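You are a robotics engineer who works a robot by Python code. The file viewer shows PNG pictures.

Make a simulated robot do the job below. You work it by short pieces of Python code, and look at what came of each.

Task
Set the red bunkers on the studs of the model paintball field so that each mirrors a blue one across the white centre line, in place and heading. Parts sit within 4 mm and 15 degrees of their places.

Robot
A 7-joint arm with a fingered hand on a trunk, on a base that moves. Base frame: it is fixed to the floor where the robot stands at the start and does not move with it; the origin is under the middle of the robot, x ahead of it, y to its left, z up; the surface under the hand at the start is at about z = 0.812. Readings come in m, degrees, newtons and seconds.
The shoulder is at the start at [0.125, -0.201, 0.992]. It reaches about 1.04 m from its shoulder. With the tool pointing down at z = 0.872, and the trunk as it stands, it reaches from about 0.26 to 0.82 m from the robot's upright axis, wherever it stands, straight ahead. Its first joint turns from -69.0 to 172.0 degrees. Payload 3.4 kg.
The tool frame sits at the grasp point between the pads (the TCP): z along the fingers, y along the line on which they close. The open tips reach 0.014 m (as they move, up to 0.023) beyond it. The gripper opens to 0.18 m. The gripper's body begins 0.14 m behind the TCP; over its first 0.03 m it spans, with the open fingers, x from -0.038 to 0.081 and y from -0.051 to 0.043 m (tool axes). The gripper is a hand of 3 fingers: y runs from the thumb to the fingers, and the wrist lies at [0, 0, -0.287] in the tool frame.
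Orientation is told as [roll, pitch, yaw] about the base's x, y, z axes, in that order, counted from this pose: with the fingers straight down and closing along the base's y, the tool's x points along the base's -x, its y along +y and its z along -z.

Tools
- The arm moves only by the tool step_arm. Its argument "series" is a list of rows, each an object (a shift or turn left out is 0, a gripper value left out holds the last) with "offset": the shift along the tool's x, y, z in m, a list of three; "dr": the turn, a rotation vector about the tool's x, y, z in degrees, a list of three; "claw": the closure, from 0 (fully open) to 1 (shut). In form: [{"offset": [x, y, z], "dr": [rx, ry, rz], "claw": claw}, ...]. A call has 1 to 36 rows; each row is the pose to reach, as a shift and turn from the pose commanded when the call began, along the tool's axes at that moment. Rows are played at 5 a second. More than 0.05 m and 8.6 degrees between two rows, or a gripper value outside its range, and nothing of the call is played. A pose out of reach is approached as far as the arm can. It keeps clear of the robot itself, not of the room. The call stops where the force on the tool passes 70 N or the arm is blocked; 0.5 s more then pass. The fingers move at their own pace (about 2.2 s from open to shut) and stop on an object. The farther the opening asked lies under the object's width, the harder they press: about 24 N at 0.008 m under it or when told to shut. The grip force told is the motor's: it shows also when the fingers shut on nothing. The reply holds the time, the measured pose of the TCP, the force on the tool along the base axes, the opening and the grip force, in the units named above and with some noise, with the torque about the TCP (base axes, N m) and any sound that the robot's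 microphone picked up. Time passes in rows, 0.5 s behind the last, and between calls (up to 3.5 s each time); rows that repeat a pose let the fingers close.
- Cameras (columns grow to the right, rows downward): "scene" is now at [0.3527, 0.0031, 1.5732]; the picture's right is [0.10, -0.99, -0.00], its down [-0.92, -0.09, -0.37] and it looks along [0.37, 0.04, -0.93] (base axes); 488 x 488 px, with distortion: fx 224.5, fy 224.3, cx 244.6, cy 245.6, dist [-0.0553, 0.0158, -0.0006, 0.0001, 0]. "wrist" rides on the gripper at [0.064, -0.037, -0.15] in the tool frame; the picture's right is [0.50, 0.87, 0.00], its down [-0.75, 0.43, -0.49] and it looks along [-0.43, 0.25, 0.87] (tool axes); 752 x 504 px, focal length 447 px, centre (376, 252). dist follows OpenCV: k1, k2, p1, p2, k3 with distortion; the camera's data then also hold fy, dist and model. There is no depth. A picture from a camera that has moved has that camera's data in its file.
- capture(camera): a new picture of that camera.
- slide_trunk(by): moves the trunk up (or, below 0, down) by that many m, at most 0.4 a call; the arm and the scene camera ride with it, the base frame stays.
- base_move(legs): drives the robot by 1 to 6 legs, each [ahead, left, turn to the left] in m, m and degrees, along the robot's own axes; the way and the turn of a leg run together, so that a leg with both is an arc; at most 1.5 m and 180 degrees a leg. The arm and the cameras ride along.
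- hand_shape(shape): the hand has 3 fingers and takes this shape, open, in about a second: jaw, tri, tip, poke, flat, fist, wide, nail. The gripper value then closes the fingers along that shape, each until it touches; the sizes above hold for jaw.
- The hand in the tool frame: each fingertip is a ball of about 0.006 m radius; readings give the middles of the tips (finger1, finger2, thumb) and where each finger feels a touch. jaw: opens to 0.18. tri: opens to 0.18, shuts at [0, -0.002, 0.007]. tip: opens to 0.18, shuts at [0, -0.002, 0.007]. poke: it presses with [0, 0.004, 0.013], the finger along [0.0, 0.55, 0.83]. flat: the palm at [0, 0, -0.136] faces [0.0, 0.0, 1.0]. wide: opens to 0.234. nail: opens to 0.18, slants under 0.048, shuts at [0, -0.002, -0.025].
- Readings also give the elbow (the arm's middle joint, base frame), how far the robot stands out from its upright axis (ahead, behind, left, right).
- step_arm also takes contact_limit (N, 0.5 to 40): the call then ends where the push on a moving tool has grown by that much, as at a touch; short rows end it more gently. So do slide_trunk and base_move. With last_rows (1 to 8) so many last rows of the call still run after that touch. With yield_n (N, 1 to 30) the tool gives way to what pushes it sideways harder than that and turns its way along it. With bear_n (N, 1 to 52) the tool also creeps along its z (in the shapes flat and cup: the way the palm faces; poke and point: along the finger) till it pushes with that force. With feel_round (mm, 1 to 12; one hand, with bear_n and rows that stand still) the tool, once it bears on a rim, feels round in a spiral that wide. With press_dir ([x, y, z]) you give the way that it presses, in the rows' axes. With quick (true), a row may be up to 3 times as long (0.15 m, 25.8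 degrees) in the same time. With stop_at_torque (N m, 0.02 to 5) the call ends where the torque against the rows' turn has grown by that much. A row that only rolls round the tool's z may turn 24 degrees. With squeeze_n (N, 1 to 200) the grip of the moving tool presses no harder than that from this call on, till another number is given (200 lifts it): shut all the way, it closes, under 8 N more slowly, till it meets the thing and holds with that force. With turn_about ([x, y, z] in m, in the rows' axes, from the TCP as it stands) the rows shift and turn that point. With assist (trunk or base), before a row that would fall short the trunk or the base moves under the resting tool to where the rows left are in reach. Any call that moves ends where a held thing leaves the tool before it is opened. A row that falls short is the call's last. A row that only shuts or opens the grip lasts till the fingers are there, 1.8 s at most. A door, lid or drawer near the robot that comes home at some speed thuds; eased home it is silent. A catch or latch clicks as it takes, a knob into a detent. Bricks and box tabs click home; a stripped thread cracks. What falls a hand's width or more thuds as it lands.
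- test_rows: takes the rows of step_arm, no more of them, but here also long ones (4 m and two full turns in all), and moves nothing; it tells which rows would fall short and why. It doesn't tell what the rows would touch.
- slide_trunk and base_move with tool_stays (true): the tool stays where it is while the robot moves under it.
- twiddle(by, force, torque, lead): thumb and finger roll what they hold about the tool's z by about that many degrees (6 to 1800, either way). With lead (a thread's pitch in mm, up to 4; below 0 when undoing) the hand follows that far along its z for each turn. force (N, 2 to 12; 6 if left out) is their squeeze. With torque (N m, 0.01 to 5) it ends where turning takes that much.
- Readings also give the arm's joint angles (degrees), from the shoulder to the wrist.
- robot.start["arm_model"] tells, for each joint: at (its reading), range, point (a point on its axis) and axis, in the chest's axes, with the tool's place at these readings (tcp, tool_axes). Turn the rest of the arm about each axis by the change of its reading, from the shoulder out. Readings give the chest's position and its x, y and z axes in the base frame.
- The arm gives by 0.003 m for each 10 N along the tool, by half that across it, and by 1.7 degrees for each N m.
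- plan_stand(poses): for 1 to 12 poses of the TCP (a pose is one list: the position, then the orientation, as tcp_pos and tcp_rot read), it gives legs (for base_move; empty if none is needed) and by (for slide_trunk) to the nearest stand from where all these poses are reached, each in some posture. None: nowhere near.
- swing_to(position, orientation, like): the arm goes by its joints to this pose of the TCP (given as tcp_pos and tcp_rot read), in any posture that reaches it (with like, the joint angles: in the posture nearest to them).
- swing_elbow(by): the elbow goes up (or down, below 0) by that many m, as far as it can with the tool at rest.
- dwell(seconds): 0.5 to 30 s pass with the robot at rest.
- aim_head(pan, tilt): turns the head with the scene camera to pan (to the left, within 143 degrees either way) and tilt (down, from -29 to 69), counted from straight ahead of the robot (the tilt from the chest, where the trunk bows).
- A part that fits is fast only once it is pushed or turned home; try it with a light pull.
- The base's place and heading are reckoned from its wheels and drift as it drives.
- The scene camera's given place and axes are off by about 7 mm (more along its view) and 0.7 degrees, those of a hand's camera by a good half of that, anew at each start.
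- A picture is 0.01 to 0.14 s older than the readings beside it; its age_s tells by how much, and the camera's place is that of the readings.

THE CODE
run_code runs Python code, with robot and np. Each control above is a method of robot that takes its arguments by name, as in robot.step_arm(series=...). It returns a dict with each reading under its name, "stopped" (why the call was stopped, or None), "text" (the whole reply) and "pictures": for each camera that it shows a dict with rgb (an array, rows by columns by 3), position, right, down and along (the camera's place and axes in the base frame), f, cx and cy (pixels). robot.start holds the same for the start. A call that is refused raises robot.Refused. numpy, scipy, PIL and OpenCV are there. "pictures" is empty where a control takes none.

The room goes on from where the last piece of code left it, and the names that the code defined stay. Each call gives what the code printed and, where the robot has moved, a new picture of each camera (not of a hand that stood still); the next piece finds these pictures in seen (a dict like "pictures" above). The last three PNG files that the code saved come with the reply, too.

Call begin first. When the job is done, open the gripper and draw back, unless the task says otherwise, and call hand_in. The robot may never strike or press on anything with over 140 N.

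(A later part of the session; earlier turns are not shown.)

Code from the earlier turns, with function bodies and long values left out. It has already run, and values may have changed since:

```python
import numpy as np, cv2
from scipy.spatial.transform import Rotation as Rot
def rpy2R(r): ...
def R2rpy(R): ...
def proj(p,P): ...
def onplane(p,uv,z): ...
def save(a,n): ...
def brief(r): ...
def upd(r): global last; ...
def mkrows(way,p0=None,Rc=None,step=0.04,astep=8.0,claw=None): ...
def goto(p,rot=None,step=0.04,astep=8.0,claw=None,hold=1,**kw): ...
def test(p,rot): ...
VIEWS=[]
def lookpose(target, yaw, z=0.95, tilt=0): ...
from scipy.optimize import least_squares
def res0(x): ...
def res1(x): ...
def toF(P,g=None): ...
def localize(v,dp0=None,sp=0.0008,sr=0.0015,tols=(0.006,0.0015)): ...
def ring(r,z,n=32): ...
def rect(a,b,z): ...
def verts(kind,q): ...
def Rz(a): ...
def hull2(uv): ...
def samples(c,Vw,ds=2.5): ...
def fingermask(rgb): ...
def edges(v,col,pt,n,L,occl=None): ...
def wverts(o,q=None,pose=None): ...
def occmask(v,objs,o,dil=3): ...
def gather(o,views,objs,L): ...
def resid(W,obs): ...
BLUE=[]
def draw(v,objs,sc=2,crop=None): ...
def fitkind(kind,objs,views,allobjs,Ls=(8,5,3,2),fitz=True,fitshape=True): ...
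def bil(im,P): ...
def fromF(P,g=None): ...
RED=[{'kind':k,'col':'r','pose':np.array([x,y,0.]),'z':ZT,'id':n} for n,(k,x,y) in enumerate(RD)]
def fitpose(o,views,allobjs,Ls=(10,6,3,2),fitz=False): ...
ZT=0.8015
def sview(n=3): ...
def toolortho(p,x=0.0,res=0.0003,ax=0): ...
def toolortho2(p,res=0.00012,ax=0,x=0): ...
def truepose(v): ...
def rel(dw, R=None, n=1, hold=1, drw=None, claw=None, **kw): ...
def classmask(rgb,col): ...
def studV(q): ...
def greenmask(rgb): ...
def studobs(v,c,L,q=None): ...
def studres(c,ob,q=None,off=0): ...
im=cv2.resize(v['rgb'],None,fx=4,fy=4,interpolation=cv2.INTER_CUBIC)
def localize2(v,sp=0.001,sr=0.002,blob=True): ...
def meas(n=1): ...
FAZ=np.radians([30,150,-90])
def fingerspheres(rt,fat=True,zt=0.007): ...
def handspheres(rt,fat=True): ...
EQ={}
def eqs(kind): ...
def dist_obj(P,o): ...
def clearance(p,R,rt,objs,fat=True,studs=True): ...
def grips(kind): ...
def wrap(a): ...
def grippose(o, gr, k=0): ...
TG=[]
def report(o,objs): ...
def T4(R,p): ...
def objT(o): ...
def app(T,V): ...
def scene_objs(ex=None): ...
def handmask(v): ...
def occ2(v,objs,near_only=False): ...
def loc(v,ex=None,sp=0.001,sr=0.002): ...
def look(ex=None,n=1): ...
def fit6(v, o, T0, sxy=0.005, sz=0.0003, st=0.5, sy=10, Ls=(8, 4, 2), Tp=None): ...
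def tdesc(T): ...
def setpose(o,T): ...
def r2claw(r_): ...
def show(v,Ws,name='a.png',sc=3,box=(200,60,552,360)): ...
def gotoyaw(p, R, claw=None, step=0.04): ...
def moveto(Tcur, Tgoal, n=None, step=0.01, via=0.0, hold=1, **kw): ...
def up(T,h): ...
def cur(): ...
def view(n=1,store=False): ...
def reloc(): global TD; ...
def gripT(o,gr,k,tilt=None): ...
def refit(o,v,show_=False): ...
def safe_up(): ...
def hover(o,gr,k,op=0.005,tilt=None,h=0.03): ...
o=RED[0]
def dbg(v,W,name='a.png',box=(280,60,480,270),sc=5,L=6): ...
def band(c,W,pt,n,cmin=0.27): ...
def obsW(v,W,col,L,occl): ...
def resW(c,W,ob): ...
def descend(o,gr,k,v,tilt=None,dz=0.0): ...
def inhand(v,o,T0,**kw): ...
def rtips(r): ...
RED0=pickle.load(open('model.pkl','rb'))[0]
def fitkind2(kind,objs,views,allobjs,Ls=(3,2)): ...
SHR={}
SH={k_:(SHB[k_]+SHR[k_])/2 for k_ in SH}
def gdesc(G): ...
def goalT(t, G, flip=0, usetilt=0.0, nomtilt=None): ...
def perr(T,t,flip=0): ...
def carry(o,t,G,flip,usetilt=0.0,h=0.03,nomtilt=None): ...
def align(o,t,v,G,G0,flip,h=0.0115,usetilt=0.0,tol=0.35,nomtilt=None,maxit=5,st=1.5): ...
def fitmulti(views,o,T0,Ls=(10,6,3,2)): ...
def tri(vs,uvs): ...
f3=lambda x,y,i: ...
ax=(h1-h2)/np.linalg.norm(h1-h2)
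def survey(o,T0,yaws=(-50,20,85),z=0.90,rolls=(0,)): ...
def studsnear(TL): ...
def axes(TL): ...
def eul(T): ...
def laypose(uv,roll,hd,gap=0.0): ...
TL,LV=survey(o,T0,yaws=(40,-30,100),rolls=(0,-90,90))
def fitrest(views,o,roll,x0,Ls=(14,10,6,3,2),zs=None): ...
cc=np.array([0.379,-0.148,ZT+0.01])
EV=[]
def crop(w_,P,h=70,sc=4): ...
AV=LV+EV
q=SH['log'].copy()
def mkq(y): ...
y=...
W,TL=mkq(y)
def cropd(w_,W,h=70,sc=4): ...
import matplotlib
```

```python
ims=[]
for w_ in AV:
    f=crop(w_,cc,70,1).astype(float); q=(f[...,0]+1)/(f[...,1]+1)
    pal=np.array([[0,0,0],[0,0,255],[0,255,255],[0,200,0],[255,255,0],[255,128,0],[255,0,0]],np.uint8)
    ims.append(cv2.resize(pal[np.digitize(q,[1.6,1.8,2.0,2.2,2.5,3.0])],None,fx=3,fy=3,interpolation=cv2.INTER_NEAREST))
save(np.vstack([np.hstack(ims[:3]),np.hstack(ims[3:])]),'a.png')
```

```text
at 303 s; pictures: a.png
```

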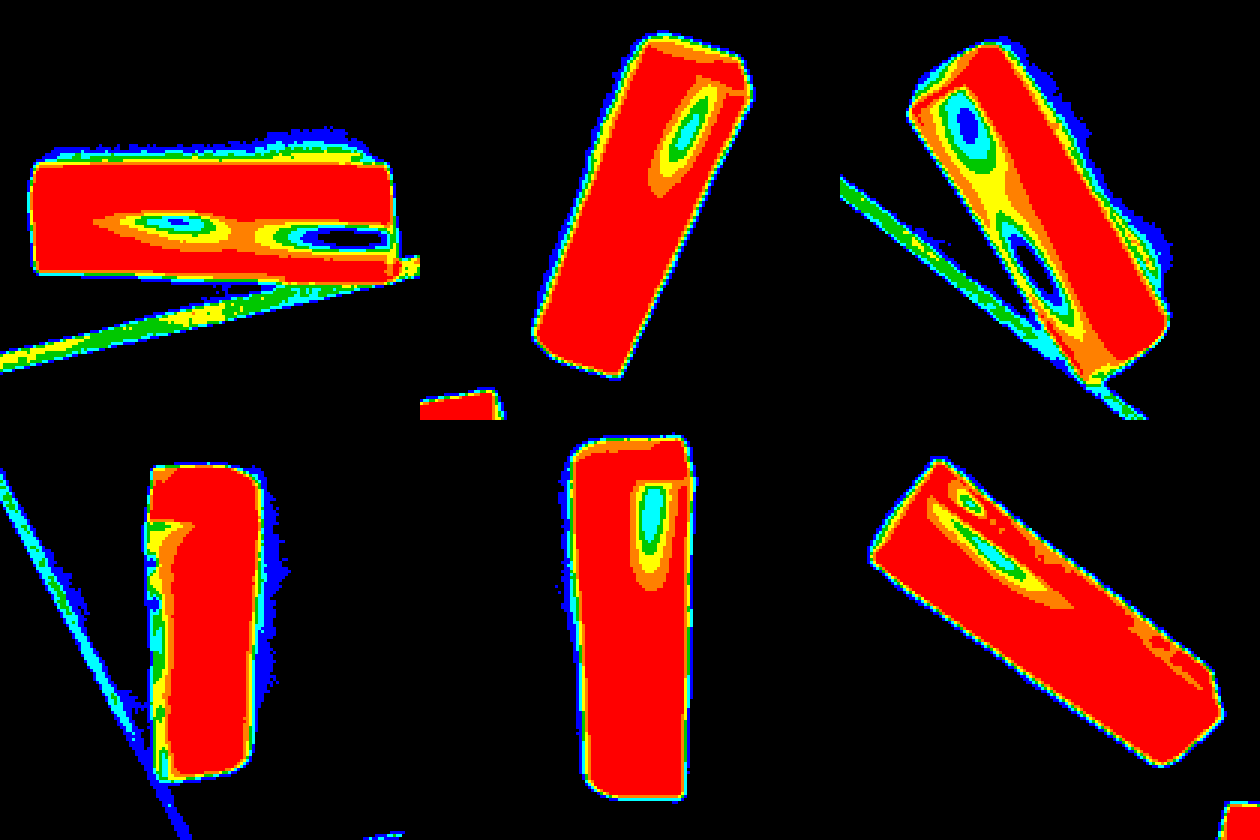

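```python
_cm2=classmask
def classmask(rgb,col):
    if col!='r': return _cm2(rgb,col)
    f=rgb.astype(np.float32); R_,G_,B_=f[...,0],f[...,1],f[...,2]; q=(R_+1)/(G_+1)
    m=((q>2.35)&(R_>22))|((R_>1.55*G_+8)&((G_-B_)<0.14*R_)&(R_>60))
    K=lambda n: cv2.getStructuringElement(cv2.MORPH_ELLIPSE,(n,n))
    wood=cv2.morphologyEx(((q>1.25)&(q<1.9)&((G_-B_)>0.2*R_)).astype(np.uint8),cv2.MORPH_OPEN,K(11))
    nw=cv2.dilate(wood,K(21))==0; gr_=cv2.dilate(cv2.morphologyEx((q<0.95).astype(np.uint8),cv2.MORPH_OPEN,K(3)),K(19))>0
    return m|(nw&gr_&(q>1.45)&(R_>22)&(cv2.dilate(m.astype(np.uint8),K(19))>0))
for w_ in AV+VIEWS: w_.pop('mr',None)
y=np.r_[SH['log'],382.7,-137.5,np.radians(-21.1),0,0]
for L in (6,4,3,2):
    OB=[(w_['cam'],obsW(w_,mkq(y)[0],'r',L,occ2(w_,[b for b in scene_objs(o) if b['col']=='r'],True))) for w_ in AV]; OB=[a for a in OB if a[1] is not None]
    so=least_squares(lambda y: np.concatenate([resW(c,mkq(y)[0],e) for c,e in OB]+[[y[7]*1.0,y[8]*1.0]]),y,loss='soft_l1',f_scale=1.0); y=so.x
    print(y.round(2).tolist(),np.sum(np.abs(so.fun)<0.8),len(so.fun),np.median(np.abs(so.fun)).round(2))
W,TL=mkq(y)
save(np.vstack([np.hstack([cropd(w_,W) for w_ in ws]) for ws in (LV,EV)]),'a.png')
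SH2={k_:q.copy() for k_,q in SH.items()}
for k_ in SH:
    e2=fitkind2(k_,RED0,VIEWS,RED0+BLUE); SHR[k_]=SH[k_].copy(); print(k_,SH2[k_].round(1),SHR[k_].round(1),np.round(e2,2))
SH={k_:q.copy() for k_,q in SH2.items()}
```

```text
[35.42, 8.77, 12.95, 20.25, 382.29, -137.88, -0.36, -0.62, 0.39] 735 838 0.28
[35.45, 8.74, 12.61, 20.27, 382.3, -137.89, -0.36, -0.67, 0.38] 750 833 0.27
[35.47, 8.69, 12.63, 20.29, 382.32, -137.88, -0.36, -0.6, 0.44] 757 832 0.27
[35.52, 8.67, 12.34, 20.34, 382.3, -137.88, -0.36, -0.63, 0.44] 733 785 0.25
can [13.7 45.2] [13.5 45.2] [0.27 0.45]
cone [13.5 12.6  3.1 50.9] [13.5 11.6  3.1 50.5] [0.18 0.4 ]
dor [21.  10.5 18.2 12.1  2.5 39.3  0. ] [21.1 10.6 18.2 11.7  2.5 39.   0. ] [0.22 0.42]
tem [13.1 30.   4.7 45.5] [13.  29.6  4.8 45.1] [0.2  0.44]
brick [17.5  8.6 27.3] [17.5  8.5 26.8] [0.29 0.48]
log [35.4  8.4 12.5 21.1] [35.5  8.6 10.5 21. ] [0.23 0.45]
lw [34.6 10.7 12.8 37.7 15.2] [34.6 10.7 11.9 37.3 15.3] [0.28 0.5 ]
sw [13.6 11.4 11.9 29.7  6. ] [13.4 11.5 11.4 29.3  6.2] [0.3  0.48]
at 303 s; pictures: a.png
```

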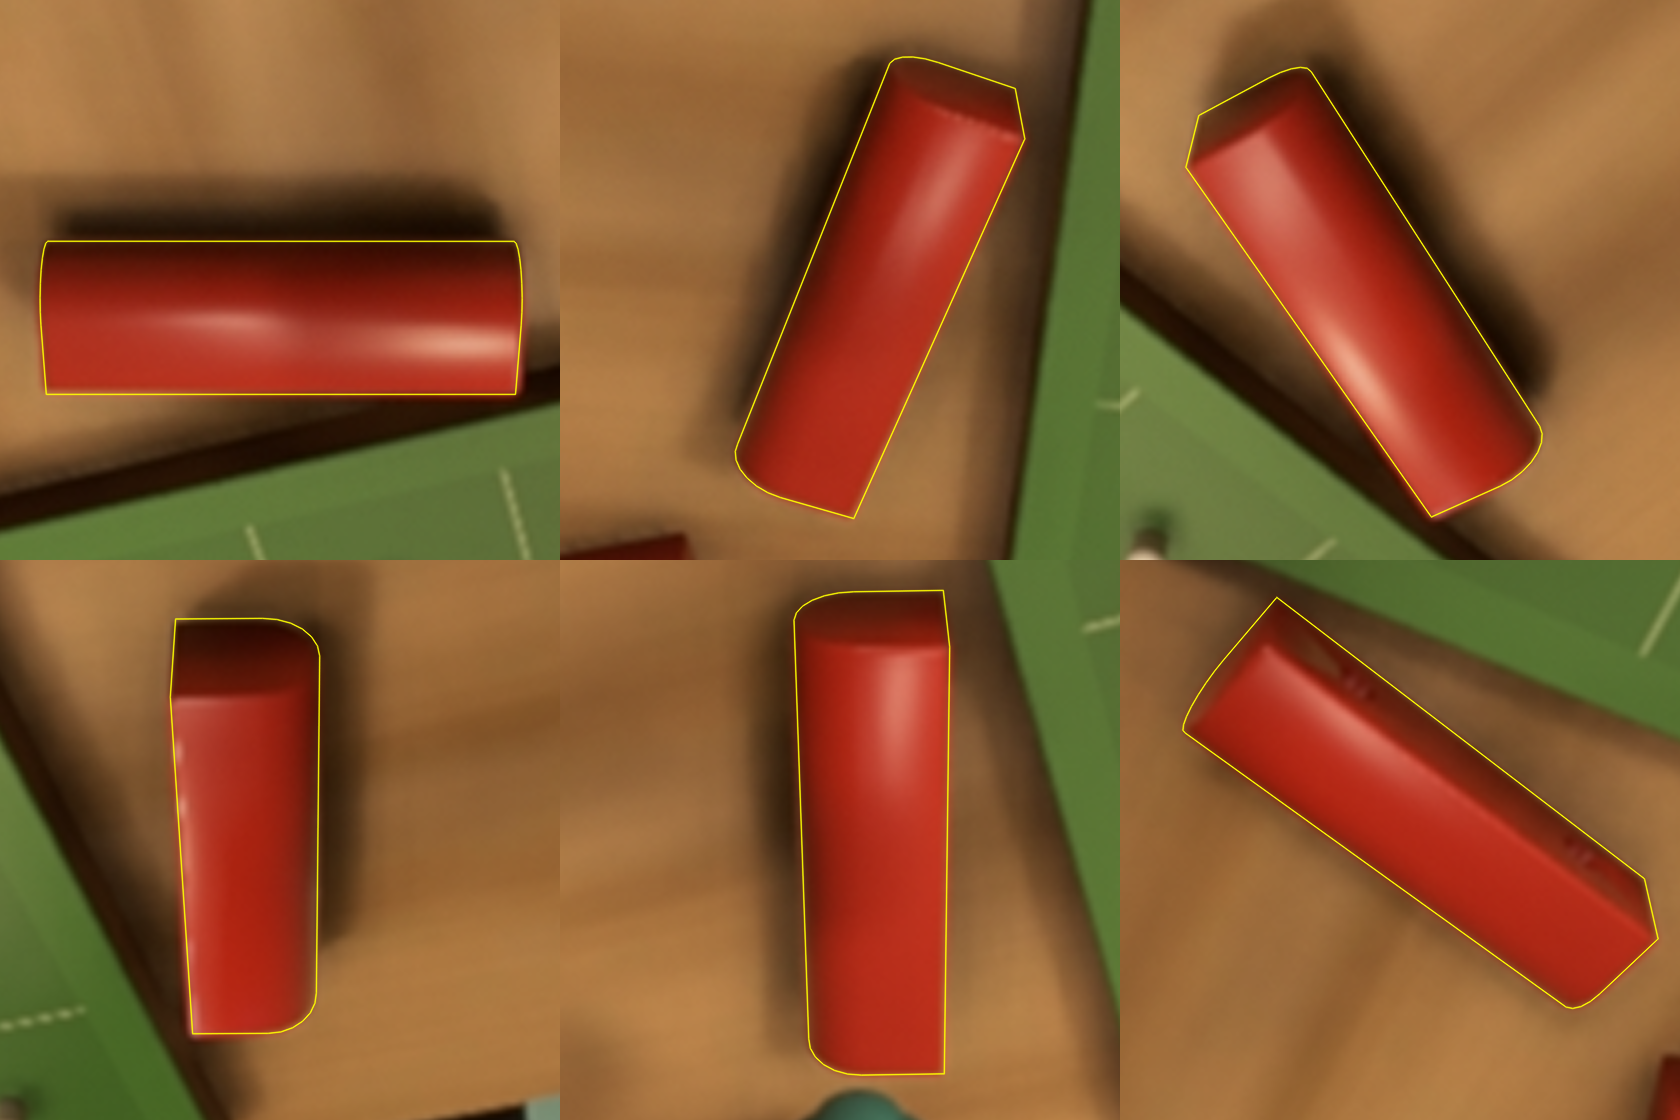

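```python
SH['log']=np.array([35.4,8.7,11.7,20.5]); SH['brick']=np.array([17.4,8.5,27.0]); SH['lw']=np.array([34.6,10.7,12.0,37.4,15.2]); SH['sw']=np.array([13.5,11.45,11.7,29.3,6.1]); SH['can']=np.array([13.5,45.0]); SH['cone']=np.array([13.4,11.8,3.1,50.4]); SH['dor']=np.array([21,10.5,18.2,11.8,2.5,39,0]); SH['tem']=np.array([13.0,29.6,4.8,45.0])
EQ.clear(); Vl=verts('log',SH['log']); ZT=0.8018; ZB=0.8137; STOFF=np.array([0,0,0.00076])
for a in RED: a['z']=ZT
for a in BLUE+TG: a['z']=ZB
for a,b in zip(RED[1:],RED0[1:]): a['pose']=b['pose'].copy()
TLOG=TL.copy(); RED[0]['held']=True
def pairgrip(w,a,x=0.0,h=0.009):
    # thumb on one long side, both fingers meeting on the other
    sgn=1 if a==90 else -1; yc=w+0.0055-0.004
    return (a,np.array([x,-sgn*yc]),yc+w+0.0055,h)
o=RED[1]; gr=pairgrip(0.0087,-90); k=0; print(gr,grippose(o,gr))
v=hover(o,gr,k,op=0.004); v,r=descend(o,gr,k,v); refit(o,v)
def tipsmm(r): return (np.array(r['fingertips'])*1000).round(1).tolist()
r=upd(robot.step_arm(series=[{'claw':1.0}]*6,squeeze_n=8)); print(tipsmm(r),r['finger_force'])
r=upd(robot.dwell(seconds=2)); print(tipsmm(r),r['finger_force'],r.get('touch'))
v=look(o); T,G,e=inhand(v,o,objT(o),sz=0.0002,st=0.5); print(gdesc(G),e); G0=G
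r=rel([0,0,0.004],n=2); o['held']=True
for i in range(5):
    upd(robot.dwell(seconds=3)); v=look(o); T,G,e=inhand(v,o,v['T']@G0,sz=0.0002,st=0.5,sxy=0.002); print(gdesc(G),e,tipsmm(v['r']),v['r']['finger_force'])
show(v,[app(T,Vl)])
```

```text
(-90, array([0.    , 0.0102]), 0.024399999999999998, 0.009) (array([ 0.43681218, -0.2148503 ,  0.8178    ]), np.float64(102.3356720127494))
  part 1 moved [-0.07  0.31] -0.3 (149, 159, 0.02, 0.02) studs 24 lm 1 dp [-1.9 -1.2  0.5]
  part 1 moved [0.04 0.16] 0.1 (179, 213, 0.04, -0.01) studs 9 lm 0 dp [-1.7 -1.   0.4]
  off [-0.4  1.1 30. ] [-0.2 -0.2  0.2] tips r [27.9 28.4 28.6]
  down: stop None off [-0.2  0.1 -0.2] None
  part 1 moved [-0.29  0.51] 0.0 (159, 244, 0.01, 0.02) studs 6 lm 0 dp [-2.2  0.3  0.2]
[[6.2, 7.3, 5.1], [-6.3, 7.5, 5.1], [0.0, -18.6, 7.7]] 7.8
[[7.2, 6.1, 5.4], [-5.2, 6.8, 5.7], [0.0, -18.6, 7.7]] 7.5 [[0.0066, 0.0023, 0.0063], [-0.0049, 0.0033, 0.006], [-0.0006, -0.016, 0.0073]]
[  0.7  -6.8 -15.3] tilt 0.8 hd 0.6 (123, 243, 0.25, -0.01)
[  1.1  -7.8 -15.2] tilt 1.0 hd 0.2 (114, 244, 0.15, 0.08) [[7.1, 5.3, 4.8], [-6.2, 4.7, 5.3], [0.2, -20.0, 7.2]] 8.3
[  1.3  -7.7 -15.3] tilt 0.8 hd 0.2 (109, 244, 0.17, 0.12) [[7.1, 5.3, 4.8], [-6.2, 4.7, 5.3], [0.2, -20.0, 7.2]] 7.8
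[  0.8  -7.6 -15.3] tilt 0.7 hd 0.1 (114, 244, 0.14, 0.09) [[6.1, 5.4, 6.1], [-6.4, 5.8, 6.4], [0.2, -20.0, 7.2]] 8.0
[  0.6  -7.7 -15.3] tilt 0.7 hd 0.3 (112, 244, 0.13, 0.09) [[6.1, 5.4, 6.1], [-4.9, 6.0, 5.6], [0.2, -20.0, 7.2]] 8.0
[  0.6  -7.7 -15.3] tilt 0.7 hd 0.3 (111, 244, 0.14, 0.1) [[6.1, 5.4, 6.1], [-4.9, 6.0, 5.6], [0.2, -20.0, 7.2]] 8.2
at 339 s; pictures: scene, wrist, a.png
```

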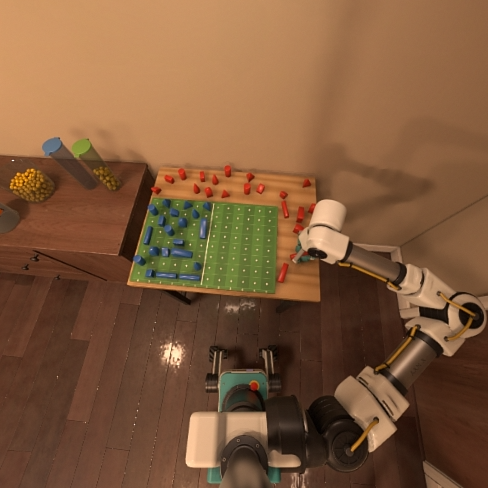

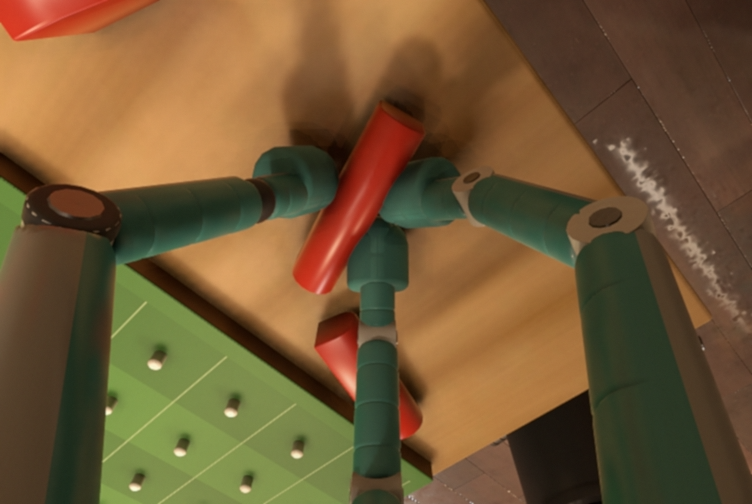

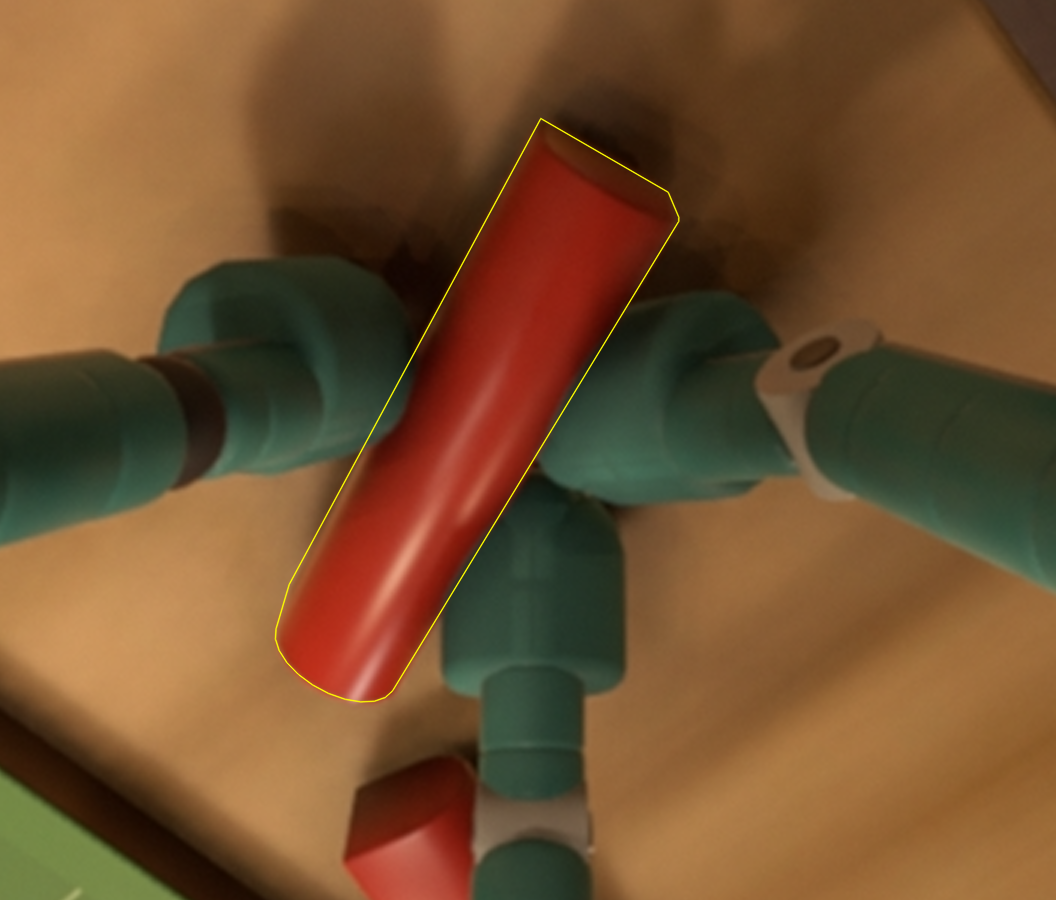

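```python
def pathtop(a,b,ex,rad=0.07):
    a=np.asarray(a)[:2]; b=np.asarray(b)[:2]; top=ZB+0.008
    for ob in scene_objs(ex):
        c=ob['pose'][:2]; f=np.clip((c-a)@(b-a)/max((b-a)@(b-a),1e-9),0,1); W=wverts(ob)
        if np.linalg.norm(W[:,:2]-(a+f*(b-a)),axis=1).min()<rad: top=max(top,W[:,2].max())
    return top
def carry(o,t,v,G,flip,usetilt=0.0,nomtilt=None,rad=0.05):
    Tg=goalT(t,G,flip,usetilt,nomtilt); T=v['T']@G
    zb=pathtop(T[:3,3],Tg[:3,3],o,rad)+0.012; dz=zb-T[2,3]; print('  carry height',round((zb-ZB)*1000))
    if dz>0: r=rel([0,0,dz],n=max(1,int(np.ceil(dz/0.01))),hold=0); assert not r['stopped'],r['text']
    r=gotoyaw([Tg[0,3],Tg[1,3],Tg[2,3]+zb-ZB],Tg[:3,:3],step=0.02); assert not r['stopped'],r['text']
    v=look(o); T,G2,e=inhand(v,o,v['T']@G,sxy=0.002,sz=0.0003,st=0.5); print('  carried',gdesc(G2),e,tipsmm(v['r']),v['r']['finger_force'])
    assert e is not None and e[0]>25 and v['r']['finger_force']>2
    return v,G2
t=TG[0]; print([R2rpy(goalT(t,G,f)[:3,:3]).round() for f in (0,180)]); flip=180
G0=G.copy(); v,G=carry(o,t,v,G,flip)
v,G,T=align(o,t,v,G,G0,flip,st=0.5)
show(v,[app(T,Vl)])
```

```text
[array([  0.,   0., -95.]), array([ 0.,  0., 85.])]
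  carry height 32
  carried [  0.9  -7.8 -15.3] tilt 0.7 hd 1.2 (142, 243, 0.09, 0.08) [[6.1, 5.4, 6.1], [-5.8, 4.6, 5.7], [0.2, -20.0, 7.2]] 8.1
  align [-0.39  0.76 12.88] -0.2 | [  1.1  -7.9 -15. ] tilt 1.0 hd 0.8 (135, 244, 0.09, 0.04) studs 8 8.1
  align [ 0.04 -0.96 10.78] -0.2 | [  1.1  -7.8 -15. ] tilt 0.9 hd 0.8 (136, 244, 0.08, 0.04) studs 7 7.8
  align [ 0.41  0.43 11.7 ] 0.3 | [  1.1  -7.8 -15. ] tilt 1.0 hd 0.8 (136, 244, 0.1, 0.04) studs 7 7.8
  align [-0.2  -0.49 11.18] -0.2 | [  1.1  -7.8 -15. ] tilt 1.0 hd 0.8 (137, 244, 0.09, 0.04) studs 8 8.2
  align [-0.17  0.96 11.29] 0.3 | [  1.1  -7.8 -15. ] tilt 1.0 hd 0.8 (134, 244, 0.08, 0.05) studs 8 8.2
at 353 s; pictures: scene, wrist, a.png
```

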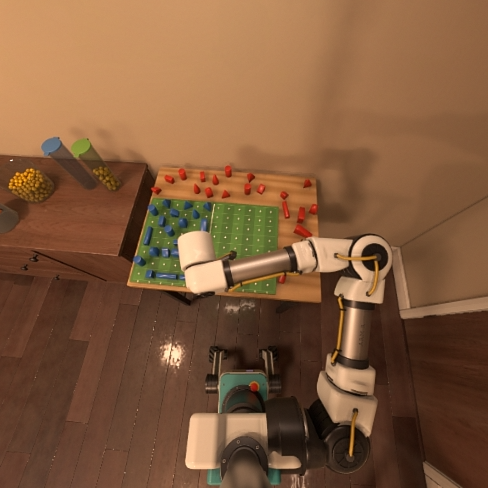

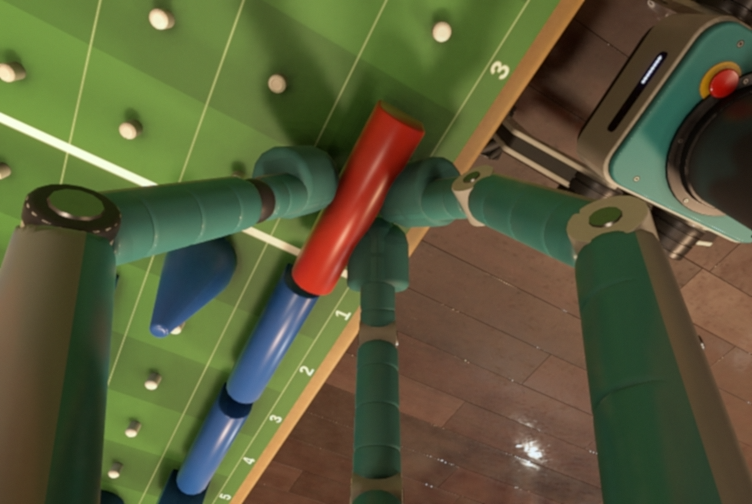

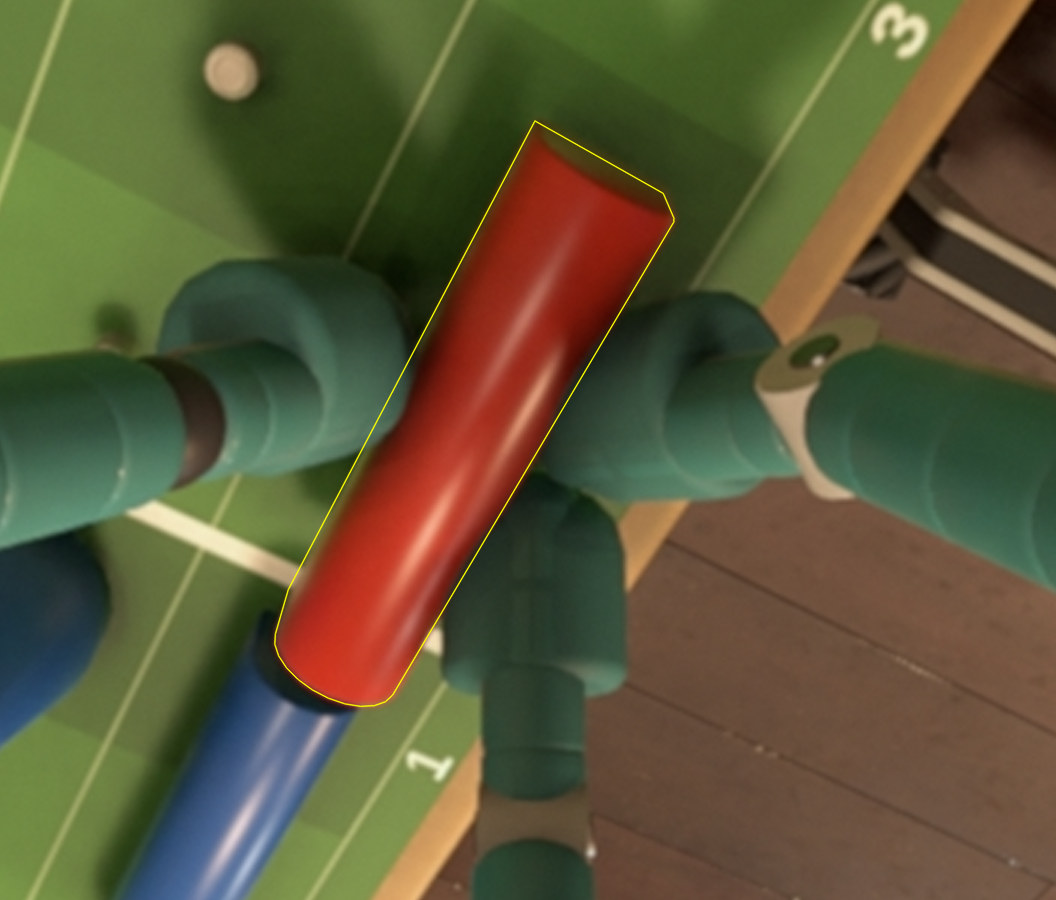

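```python
def status(o,t,G,G0,flip,st=0.5,sz=0.0003,tag='  at'):
    v=look(o); T,G,e=inhand(v,o,v['T']@G,sxy=0.002,sz=sz,st=st,Tp=v['T']@G0,Ls=(5,3,2)); d,a=perr(T,t,flip)
    print(tag,d.round(2),round(a,1),'|',gdesc(G),e,'F',v['r'].get('mean force'),v['r']['finger_force'])
    return v,G,T,d,a
def lower(dxy,dz,lim=3.0,step=0.001):
    R=cur()[1]; n=max(1,int(np.ceil(dz/step)))
    rows=[{'offset':(R.T@np.array([dxy[0],dxy[1],-dz*i/n])).tolist()} for i in range(1,n+1)]
    r=upd(robot.step_arm(series=rows,contact_limit=lim)); print('  lower:',r['stopped'],r['force'],[l for l in r['text'].split('\n') if 'sound' in l or 'heard' in l]); return r
d,a=perr(T,t,flip)
r=lower(-d[:2]/1000*0.6,0.003); v,G,T,d,a=status(o,t,G,G0,flip)
r=lower(-d[:2]/1000*0.6,d[2]/1000-0.0035); v,G,T,d,a=status(o,t,G,G0,flip); print(tipsmm(v['r']))
show(v,[app(T,Vl)])
```

```text
lower: None [-0.1, -0.5, -0.4] []
  at [-0.12  1.24  8.39] 0.3 | [  1.1  -7.8 -15. ] tilt 1.0 hd 0.8 (137, 244, 0.08, 0.05) F [-0.46, -0.12, -0.36] 7.4
  lower: None [0.6, 0.1, -0.4] []
  at [ 0.17 -0.28  4.14] 0.0 | [  1.2  -7.8 -15. ] tilt 1.0 hd 0.6 (137, 244, 0.07, 0.05) F [0.61, 0.45, -0.35] 8.0
[[6.1, 5.4, 6.1], [-5.8, 4.6, 5.7], [0.2, -20.0, 7.2]]
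at 356 s; pictures: scene, wrist, a.png
```

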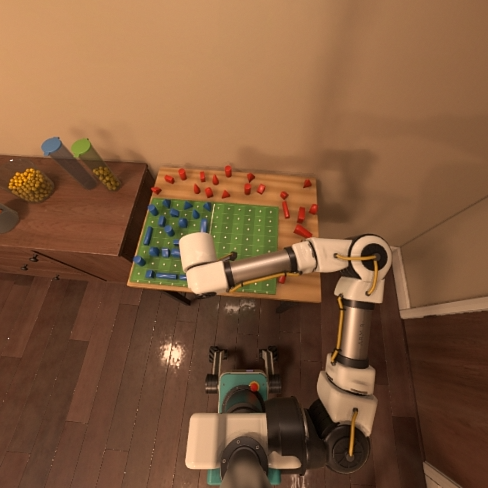

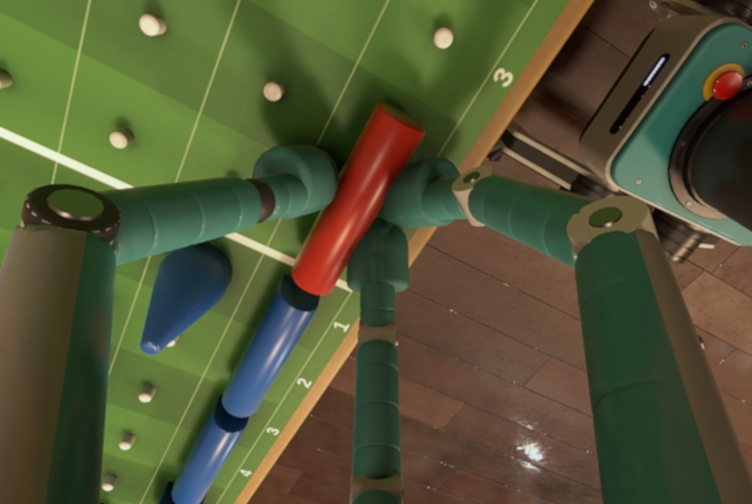

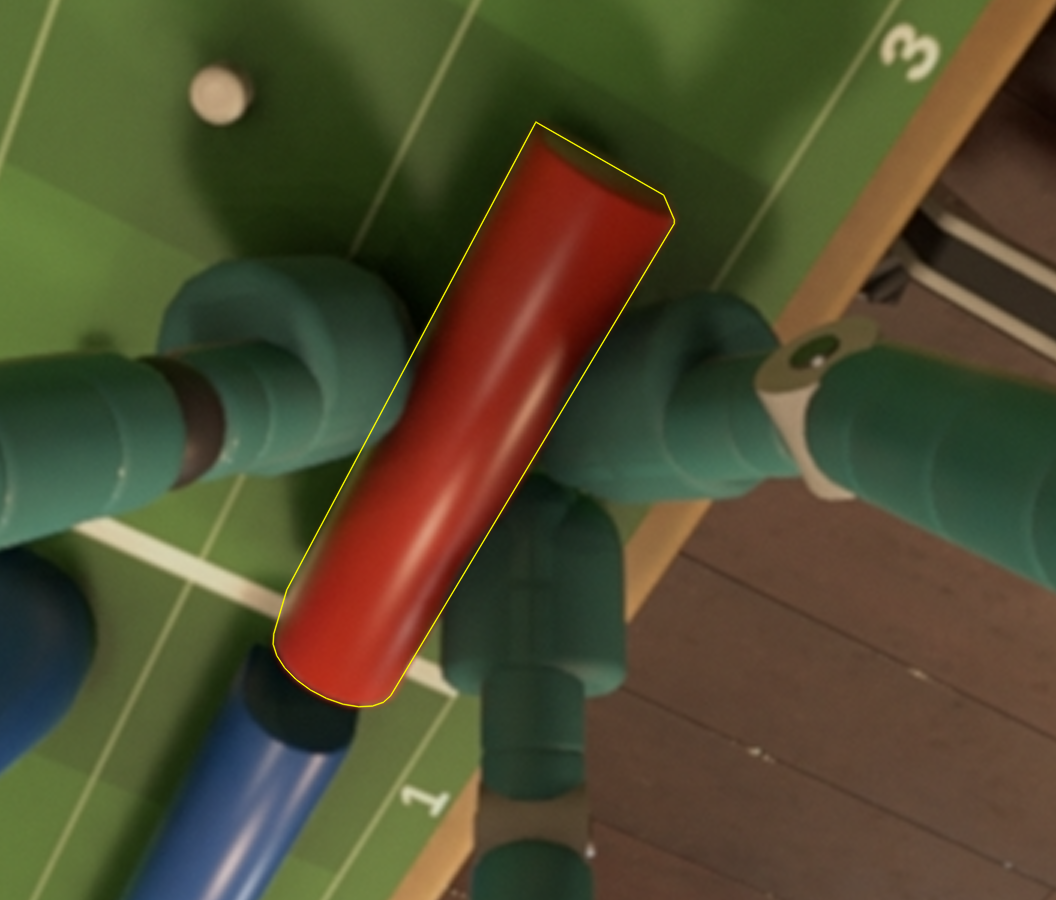

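```python
r=lower([0,0],0.006,lim=3); v,G,T,d,a=status(o,t,G,G0,flip,sz=0.001); print(tipsmm(v['r']),v['r'].get('touch'))
def release(rt,lift=0.045,shift=None):
    r=upd(robot.step_arm(series=[{'claw':r2claw(rt)}]*3)); print('  open',tipsmm(r),r.get('touch'))
    if r.get('touch') and any(a is not None for a in r['touch']):
        r=upd(robot.step_arm(series=[{'claw':r2claw(rt+0.002)}]*3)); print('  open more',tipsmm(r),r.get('touch'))
    r=rel([0,0,lift],n=int(lift/0.008),hold=1); return r
def verify(o,t,flip):
    o['held']=False; o['z']=ZB; o['pose']=t['pose']+[0,0,np.radians(flip)]; v=look(o)
    T,e=fit6(v,o,objT(o),sxy=0.003,sz=0.004,st=0.3,sy=8,Ls=(6,4,2)); d,a=perr(T,t,flip); print('  placed (z free)',d.round(2),round(a,1),e)
    T,e=fit6(v,o,objT(o),sxy=0.003,sz=0.0001,st=0.1,sy=8,Ls=(6,4,2)); d,a=perr(T,t,flip); print('  placed (z fixed)',d.round(2),round(a,1),e)
    setpose(o,T); o['tg']=t['ij']; t['done']=True; return v
release(0.025); v=verify(o,t,flip); show(v,[o])
```

```text
lower: stopped in row 6: the force on the tool changed by as much as was asked; the commanded pose now lies on the row's line, as far along as the tool got [0.8, -1.1, 0.4] []
  at [ 0.14 -0.22 -0.11] -0.0 | [  1.   -7.8 -14.8] tilt 0.6 hd 0.5 (134, 244, 0.06, 0.09) F [0.6, -0.3, 1.32] 7.2
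[[6.1, 5.4, 6.1], [-5.8, 4.6, 5.7], [0.2, -20.0, 7.2]] [[0.0069, 0.001, 0.0061], [-0.0063, 0.0015, 0.0064], [-0.0002, -0.0172, 0.0073]]
  open [[20.9, 11.6, 7.2], [-21.7, 12.6, 7.1], [0.9, -24.4, 7.0]] None
  placed (z free) [ 0.7  -2.2   3.81] 0.0 (160, 201, 0.05, -0.01)
  placed (z fixed) [ 0.33 -0.18  0.07] 0.1 (169, 199, 0.24, -0.24)
at 363 s; pictures: scene, wrist, a.png
```

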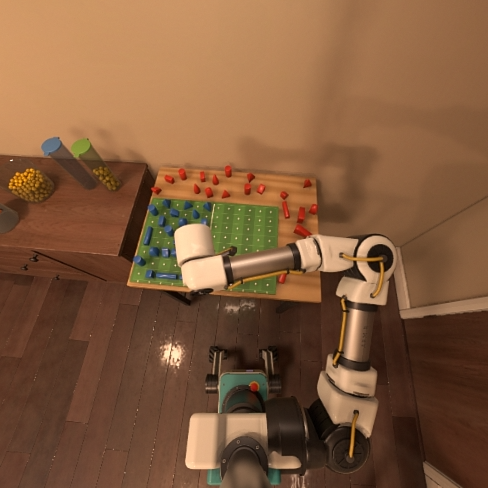

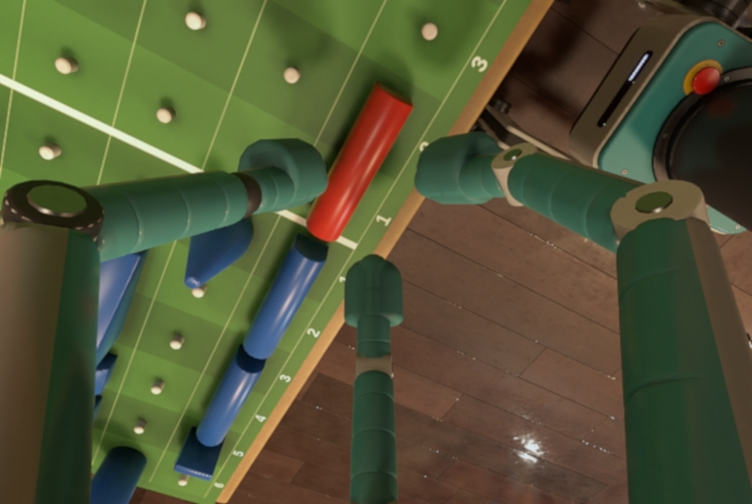

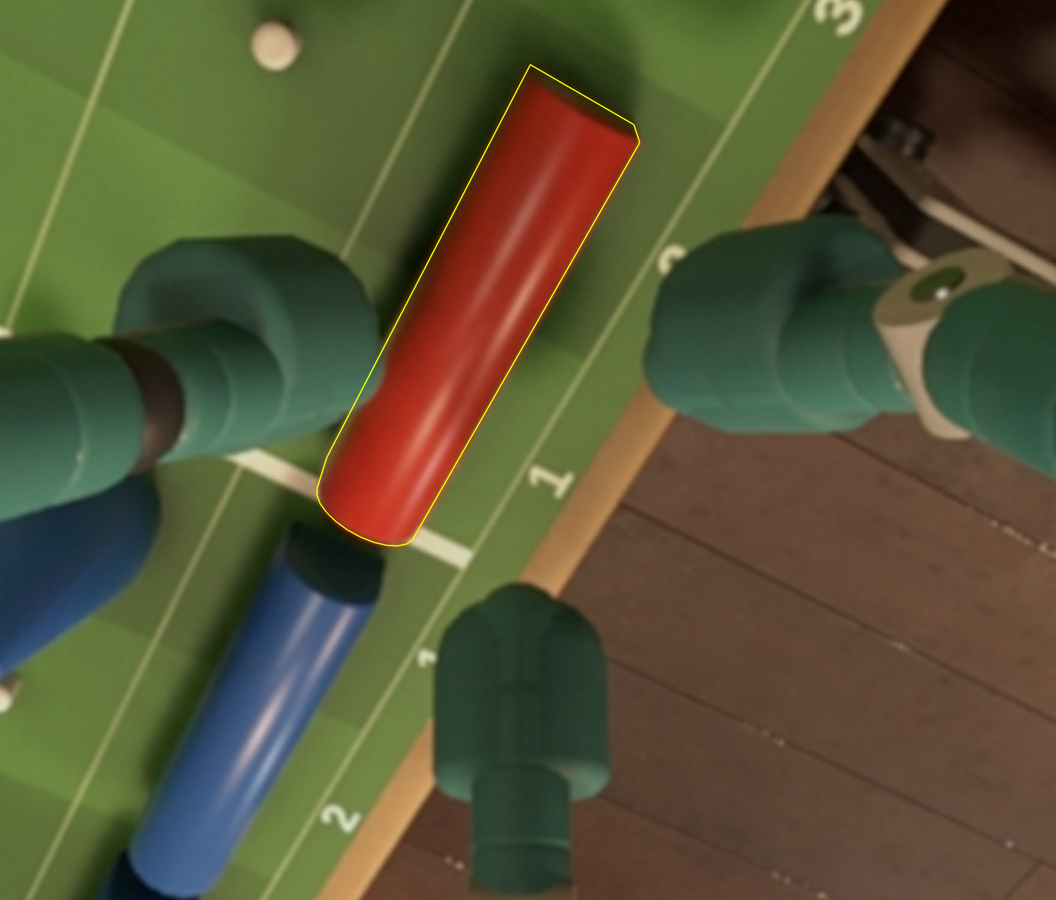

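```python
o=RED[0]; TL=TLOG; hx,hy=axes(TL)
e_=toF(onplane(EV[2]['cam'],np.array([[259,150.],[500,249.]]),ZB)); print('board edge',e_)
def endpinch(TL,s_,h,lean,third=0,side=1):
    # third finger on side*hy; the hand leans away from it by lean degrees
    hx,hy=axes(TL); az=np.degrees(np.arctan2(side*hy[1],side*hy[0])); yaw=az-{0:150,1:30}[third]
    Q=Rot.from_rotvec(side*hx*np.radians(lean)).as_matrix(); R=Q@rpy2R([0,0,yaw])
    c=np.r_[TL[:2,3]+hy[:2]*s_,ZT+h]+Q@(side*hy*0.0236)
    return T4(R,c-R@np.array([0,0,0.007]))
Tg=endpinch(TL,-0.0095,0.011,65); print(Tg[:3,3],R2rpy(Tg[:3,:3]),Tg[:3,2])
for rt in (0.052,0.047):
    P=app(Tg,np.c_[rt*np.cos(FAZ),rt*np.sin(FAZ),[0.007]*3]); Q=P-np.r_[TL[:2,3],ZT]; print(np.c_[Q@hx,Q@hy,Q[:,2]].round(4)*1000,toF(P)[:,:2].round(4))
S=handspheres(0.052,False); P=app(Tg,S[:,:3]); hh=P[:,2]-S[:,3]-ZT; print('lowest',np.sort(hh)[:6].round(4),'body',hh[-6:].round(3),toF(P[-6:]).round(3)); print(clearance(Tg[:3,3],Tg[:3,:3],0.052,scene_objs(o)))
r=rel([0,0,0.06],n=3)
r=gotoyaw([0.40,-0.12,0.93],rpy2R([0,0,-60]),claw=r2claw(0.052)); brief(r)
rows=mkrows([(Tg[:3,3]+[0,0,0.07],Tg[:3,:3]),(Tg[:3,3],Tg[:3,:3])],step=0.05,astep=8); print(robot.test_rows(series=rows)['text'])
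```

```text
board edge [[-0.17619817 -0.26194555  0.8137    ]
 [-0.03316844 -0.26092843  0.8137    ]]
[ 0.38021851 -0.1433654   0.83714719] [ 46.99692847  51.71009587 -56.99685512] [ 0.3217307   0.84727986 -0.42261826]
[[ -0.   22.4  79.5]
 [ 45.  -10.5   8.8]
 [-45.  -10.5   8.8]] [[-0.091  -0.258 ]
 [-0.0567 -0.302 ]
 [-0.1433 -0.2774]]
[[  0.   20.3  75. ]
 [ 40.7  -9.5  11.1]
 [-40.7  -9.5  11.1]] [[-0.0916 -0.26  ]
 [-0.0606 -0.2998]
 [-0.1389 -0.2775]]
lowest [0.0018 0.0018 0.0033 0.0033 0.0047 0.0047] body [0.051 0.08  0.091 0.097 0.111 0.111] [[-0.137 -0.42   0.903]
 [-0.148 -0.46   0.922]
 [-0.161 -0.503  0.943]
 [-0.17  -0.535  0.958]
 [-0.178 -0.564  0.972]
 [-0.199 -0.398  0.943]]
(0.05, None, np.float64(0.40088084388296524))
t 368.2 pos [0.396, -0.1204, 0.9324] rot [0.0, 0.1, -60.3] F [-0.3, 0.3, 0.6] gap 0.0908 ff 0.0 stop None
every row is in reach
fingertips at the last pose, as now bent (base frame): [[0.39, -0.118, 0.88], [0.421, -0.166, 0.81], [0.336, -0.134, 0.81]]
at 368 s; pictures: scene, wrist
```

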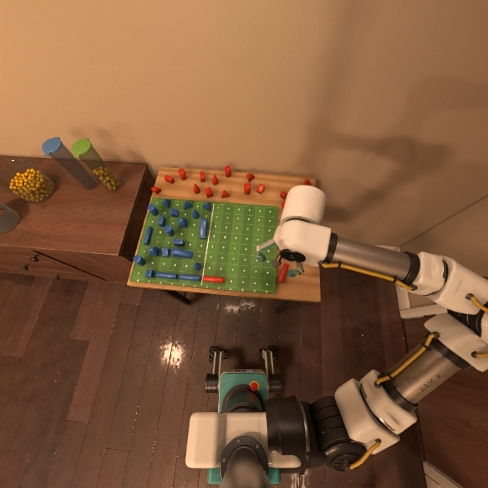

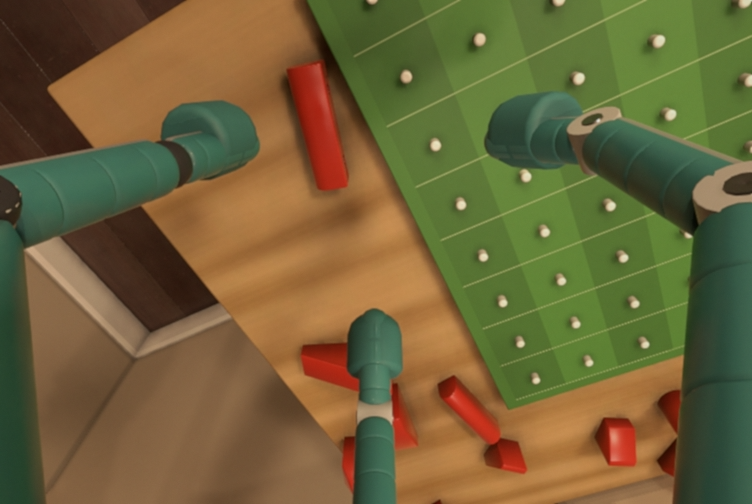

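```python
r=goto(Tg[:3,3]+[0,0,0.06],Tg[:3,:3],astep=6); brief(r); print(r['joint angles'],r['elbow'])
def tipsrel(v,TL):
    hx,hy=axes(TL); Q=app(v['T'],v['tips'])-np.r_[TL[:2,3],ZT]; return (np.c_[Q@hx,Q@hy,Q[:,2]]*1000).round(1).tolist()
v=look(o); print(v['ns'],v['nl'],(v['dp']*1000).round(1))
r=moveto(v['T'],up(Tg,0.024)); v=look(o); print(tipsrel(v,TL),v['ns'],v['nl'],(v['dp']*1000).round(1))
show(v,[app(TL,Vl)],sc=2,box=(0,0,752,504))
```

```text
t 371.1 pos [0.3807, -0.1449, 0.8959] rot [46.9, 51.5, -57.2] F [-0.8, 0.3, -0.1] gap 0.0908 ff 0.1 stop None
[136.4, 93.1, -107.2, 140.3, 127.9, -38.9, 25.1] [-0.0209, -0.5856, 1.0046]
45 13 [-1.1 -0.6  1.9 -0.6  2.   0.3]
[[0.6, 23.3, 103.7], [45.1, -10.1, 33.1], [-45.2, -10.7, 32.9]] 38 9 [-0.3 -0.3  1.7  2.2  2.3 -1. ]
at 374 s; pictures: scene, wrist, a.png
```

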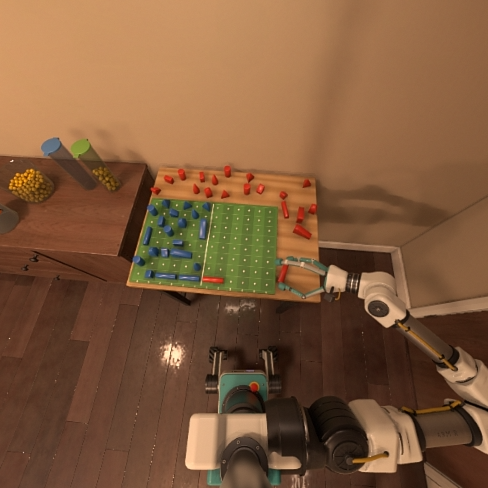

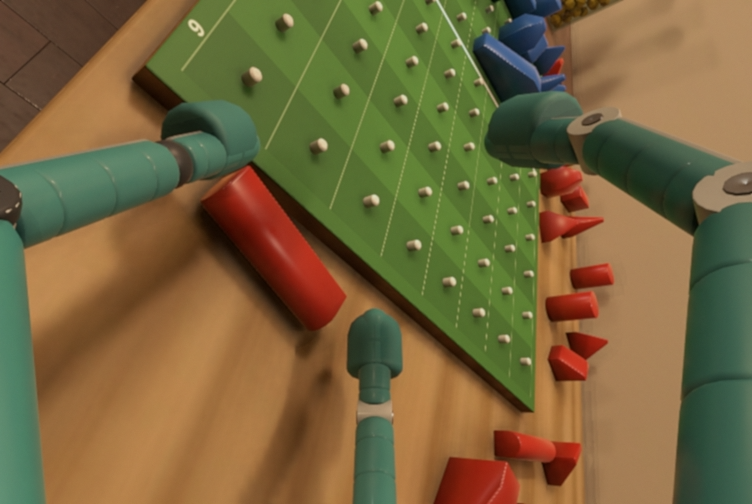

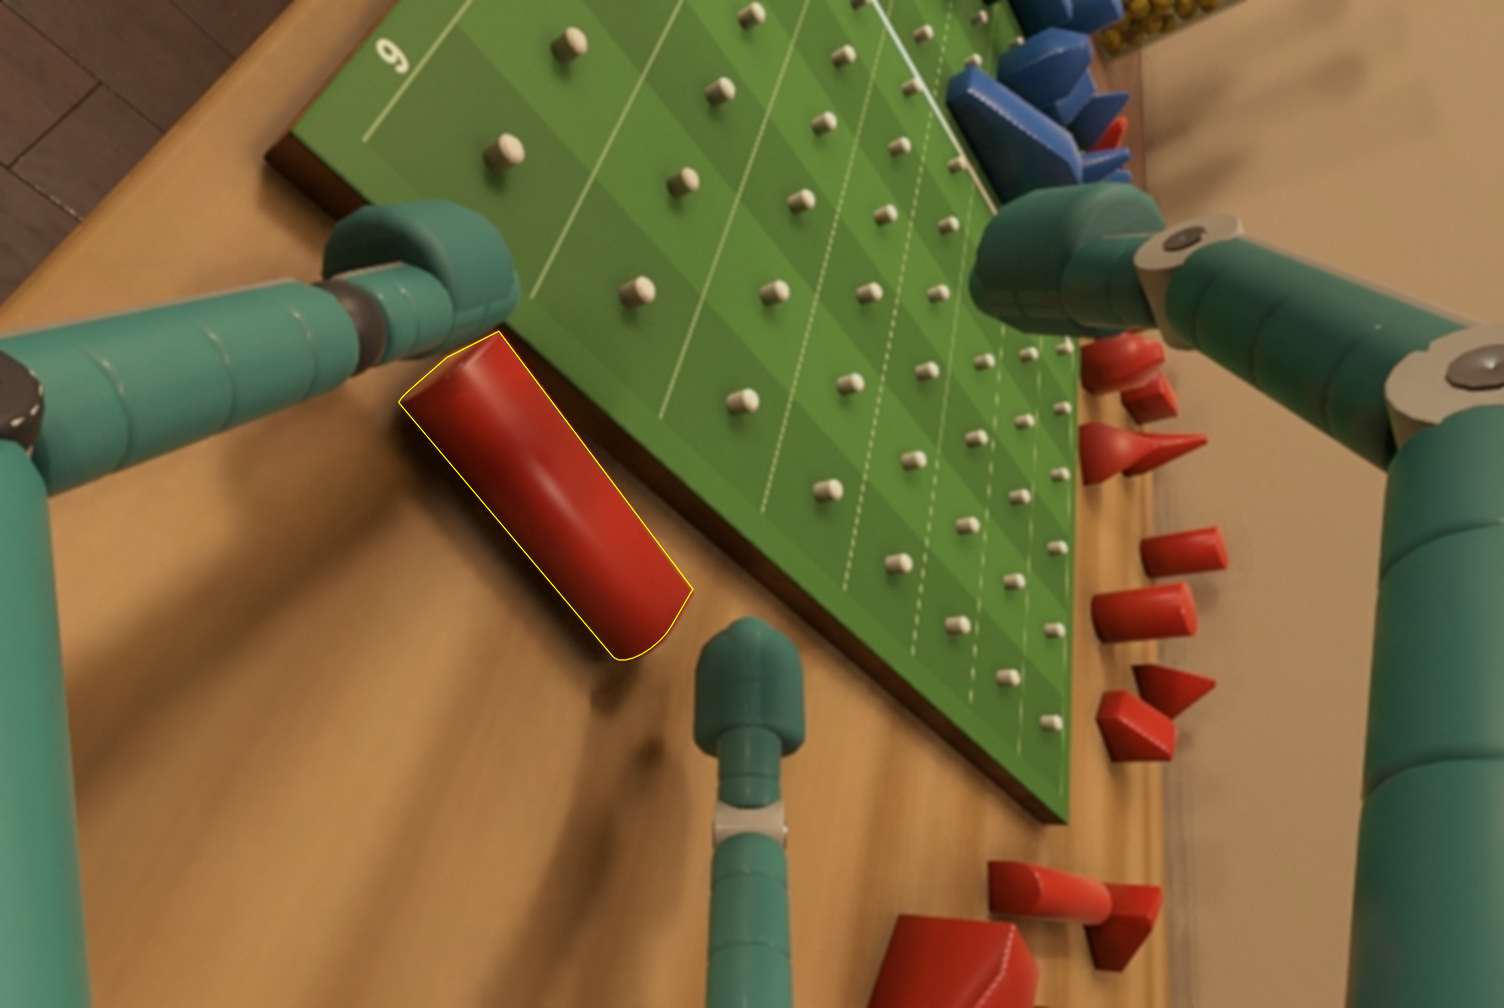

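```python
r=moveto(v['T'],Tg,step=0.003,contact_limit=2.5); v=look(o); print(r['stopped'],tipsrel(v,TL))
r=upd(robot.step_arm(series=[{'claw':r2claw(0.0435)}]*4,squeeze_n=6)); print(tipsmm(r),r['finger_gap'],r['finger_force'],r.get('touch'))
for i in range(3):
    r=upd(robot.dwell(seconds=1)); print(tipsmm(r),r['finger_gap'],r['finger_force'],r.get('touch'))
v=look(o); print(tipsrel(v,TL)); T,e=fit6(v,o,TL,sxy=0.002,sz=0.002,st=1.0,sy=2); print((T[:3,3]*1000).round(1),eul(T),e,(TL[:3,3]*1000).round(1))
show(v,[app(T,Vl)],box=(150,60,552,400))
```

```text
None [[1.4, 22.9, 80.1], [45.5, -10.7, 9.4], [-44.8, -10.6, 9.3]]
[[35.0, 19.9, 7.2], [-40.7, 24.2, 7.0], [0.3, -44.3, 6.9]] 0.0768 5.6 [None, [-0.0392, 0.0197, 0.0071], [-0.0015, -0.0427, 0.0067]]
[[30.2, 17.9, 7.5], [-39.8, 23.7, 7.3], [0.3, -44.3, 6.9]] 0.074 4.4 [None, [-0.0381, 0.0206, 0.0075], [-0.0014, -0.0411, 0.0065]]
[[28.8, 16.0, 5.8], [-40.5, 25.0, 7.3], [0.3, -44.3, 6.9]] 0.073 2.8 [None, [-0.0373, 0.021, 0.007], [-0.0016, -0.0409, 0.0072]]
[[30.6, 17.9, 5.9], [-40.5, 25.0, 7.3], [0.3, -44.3, 6.9]] 0.0742 2.1 [None, [-0.0382, 0.0211, 0.0064], [-0.0021, -0.0408, 0.007]]
[[-0.3, 14.3, 66.6], [41.9, -9.0, 12.1], [-38.6, -8.9, 13.1]]
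[ 382.1 -139.   813.6] [ 89.5   0.6 -20. ] (104, 241, 0.16, -0.03) [ 382.3 -137.9  810.6]
at 381 s; pictures: scene, wrist, a.png
```

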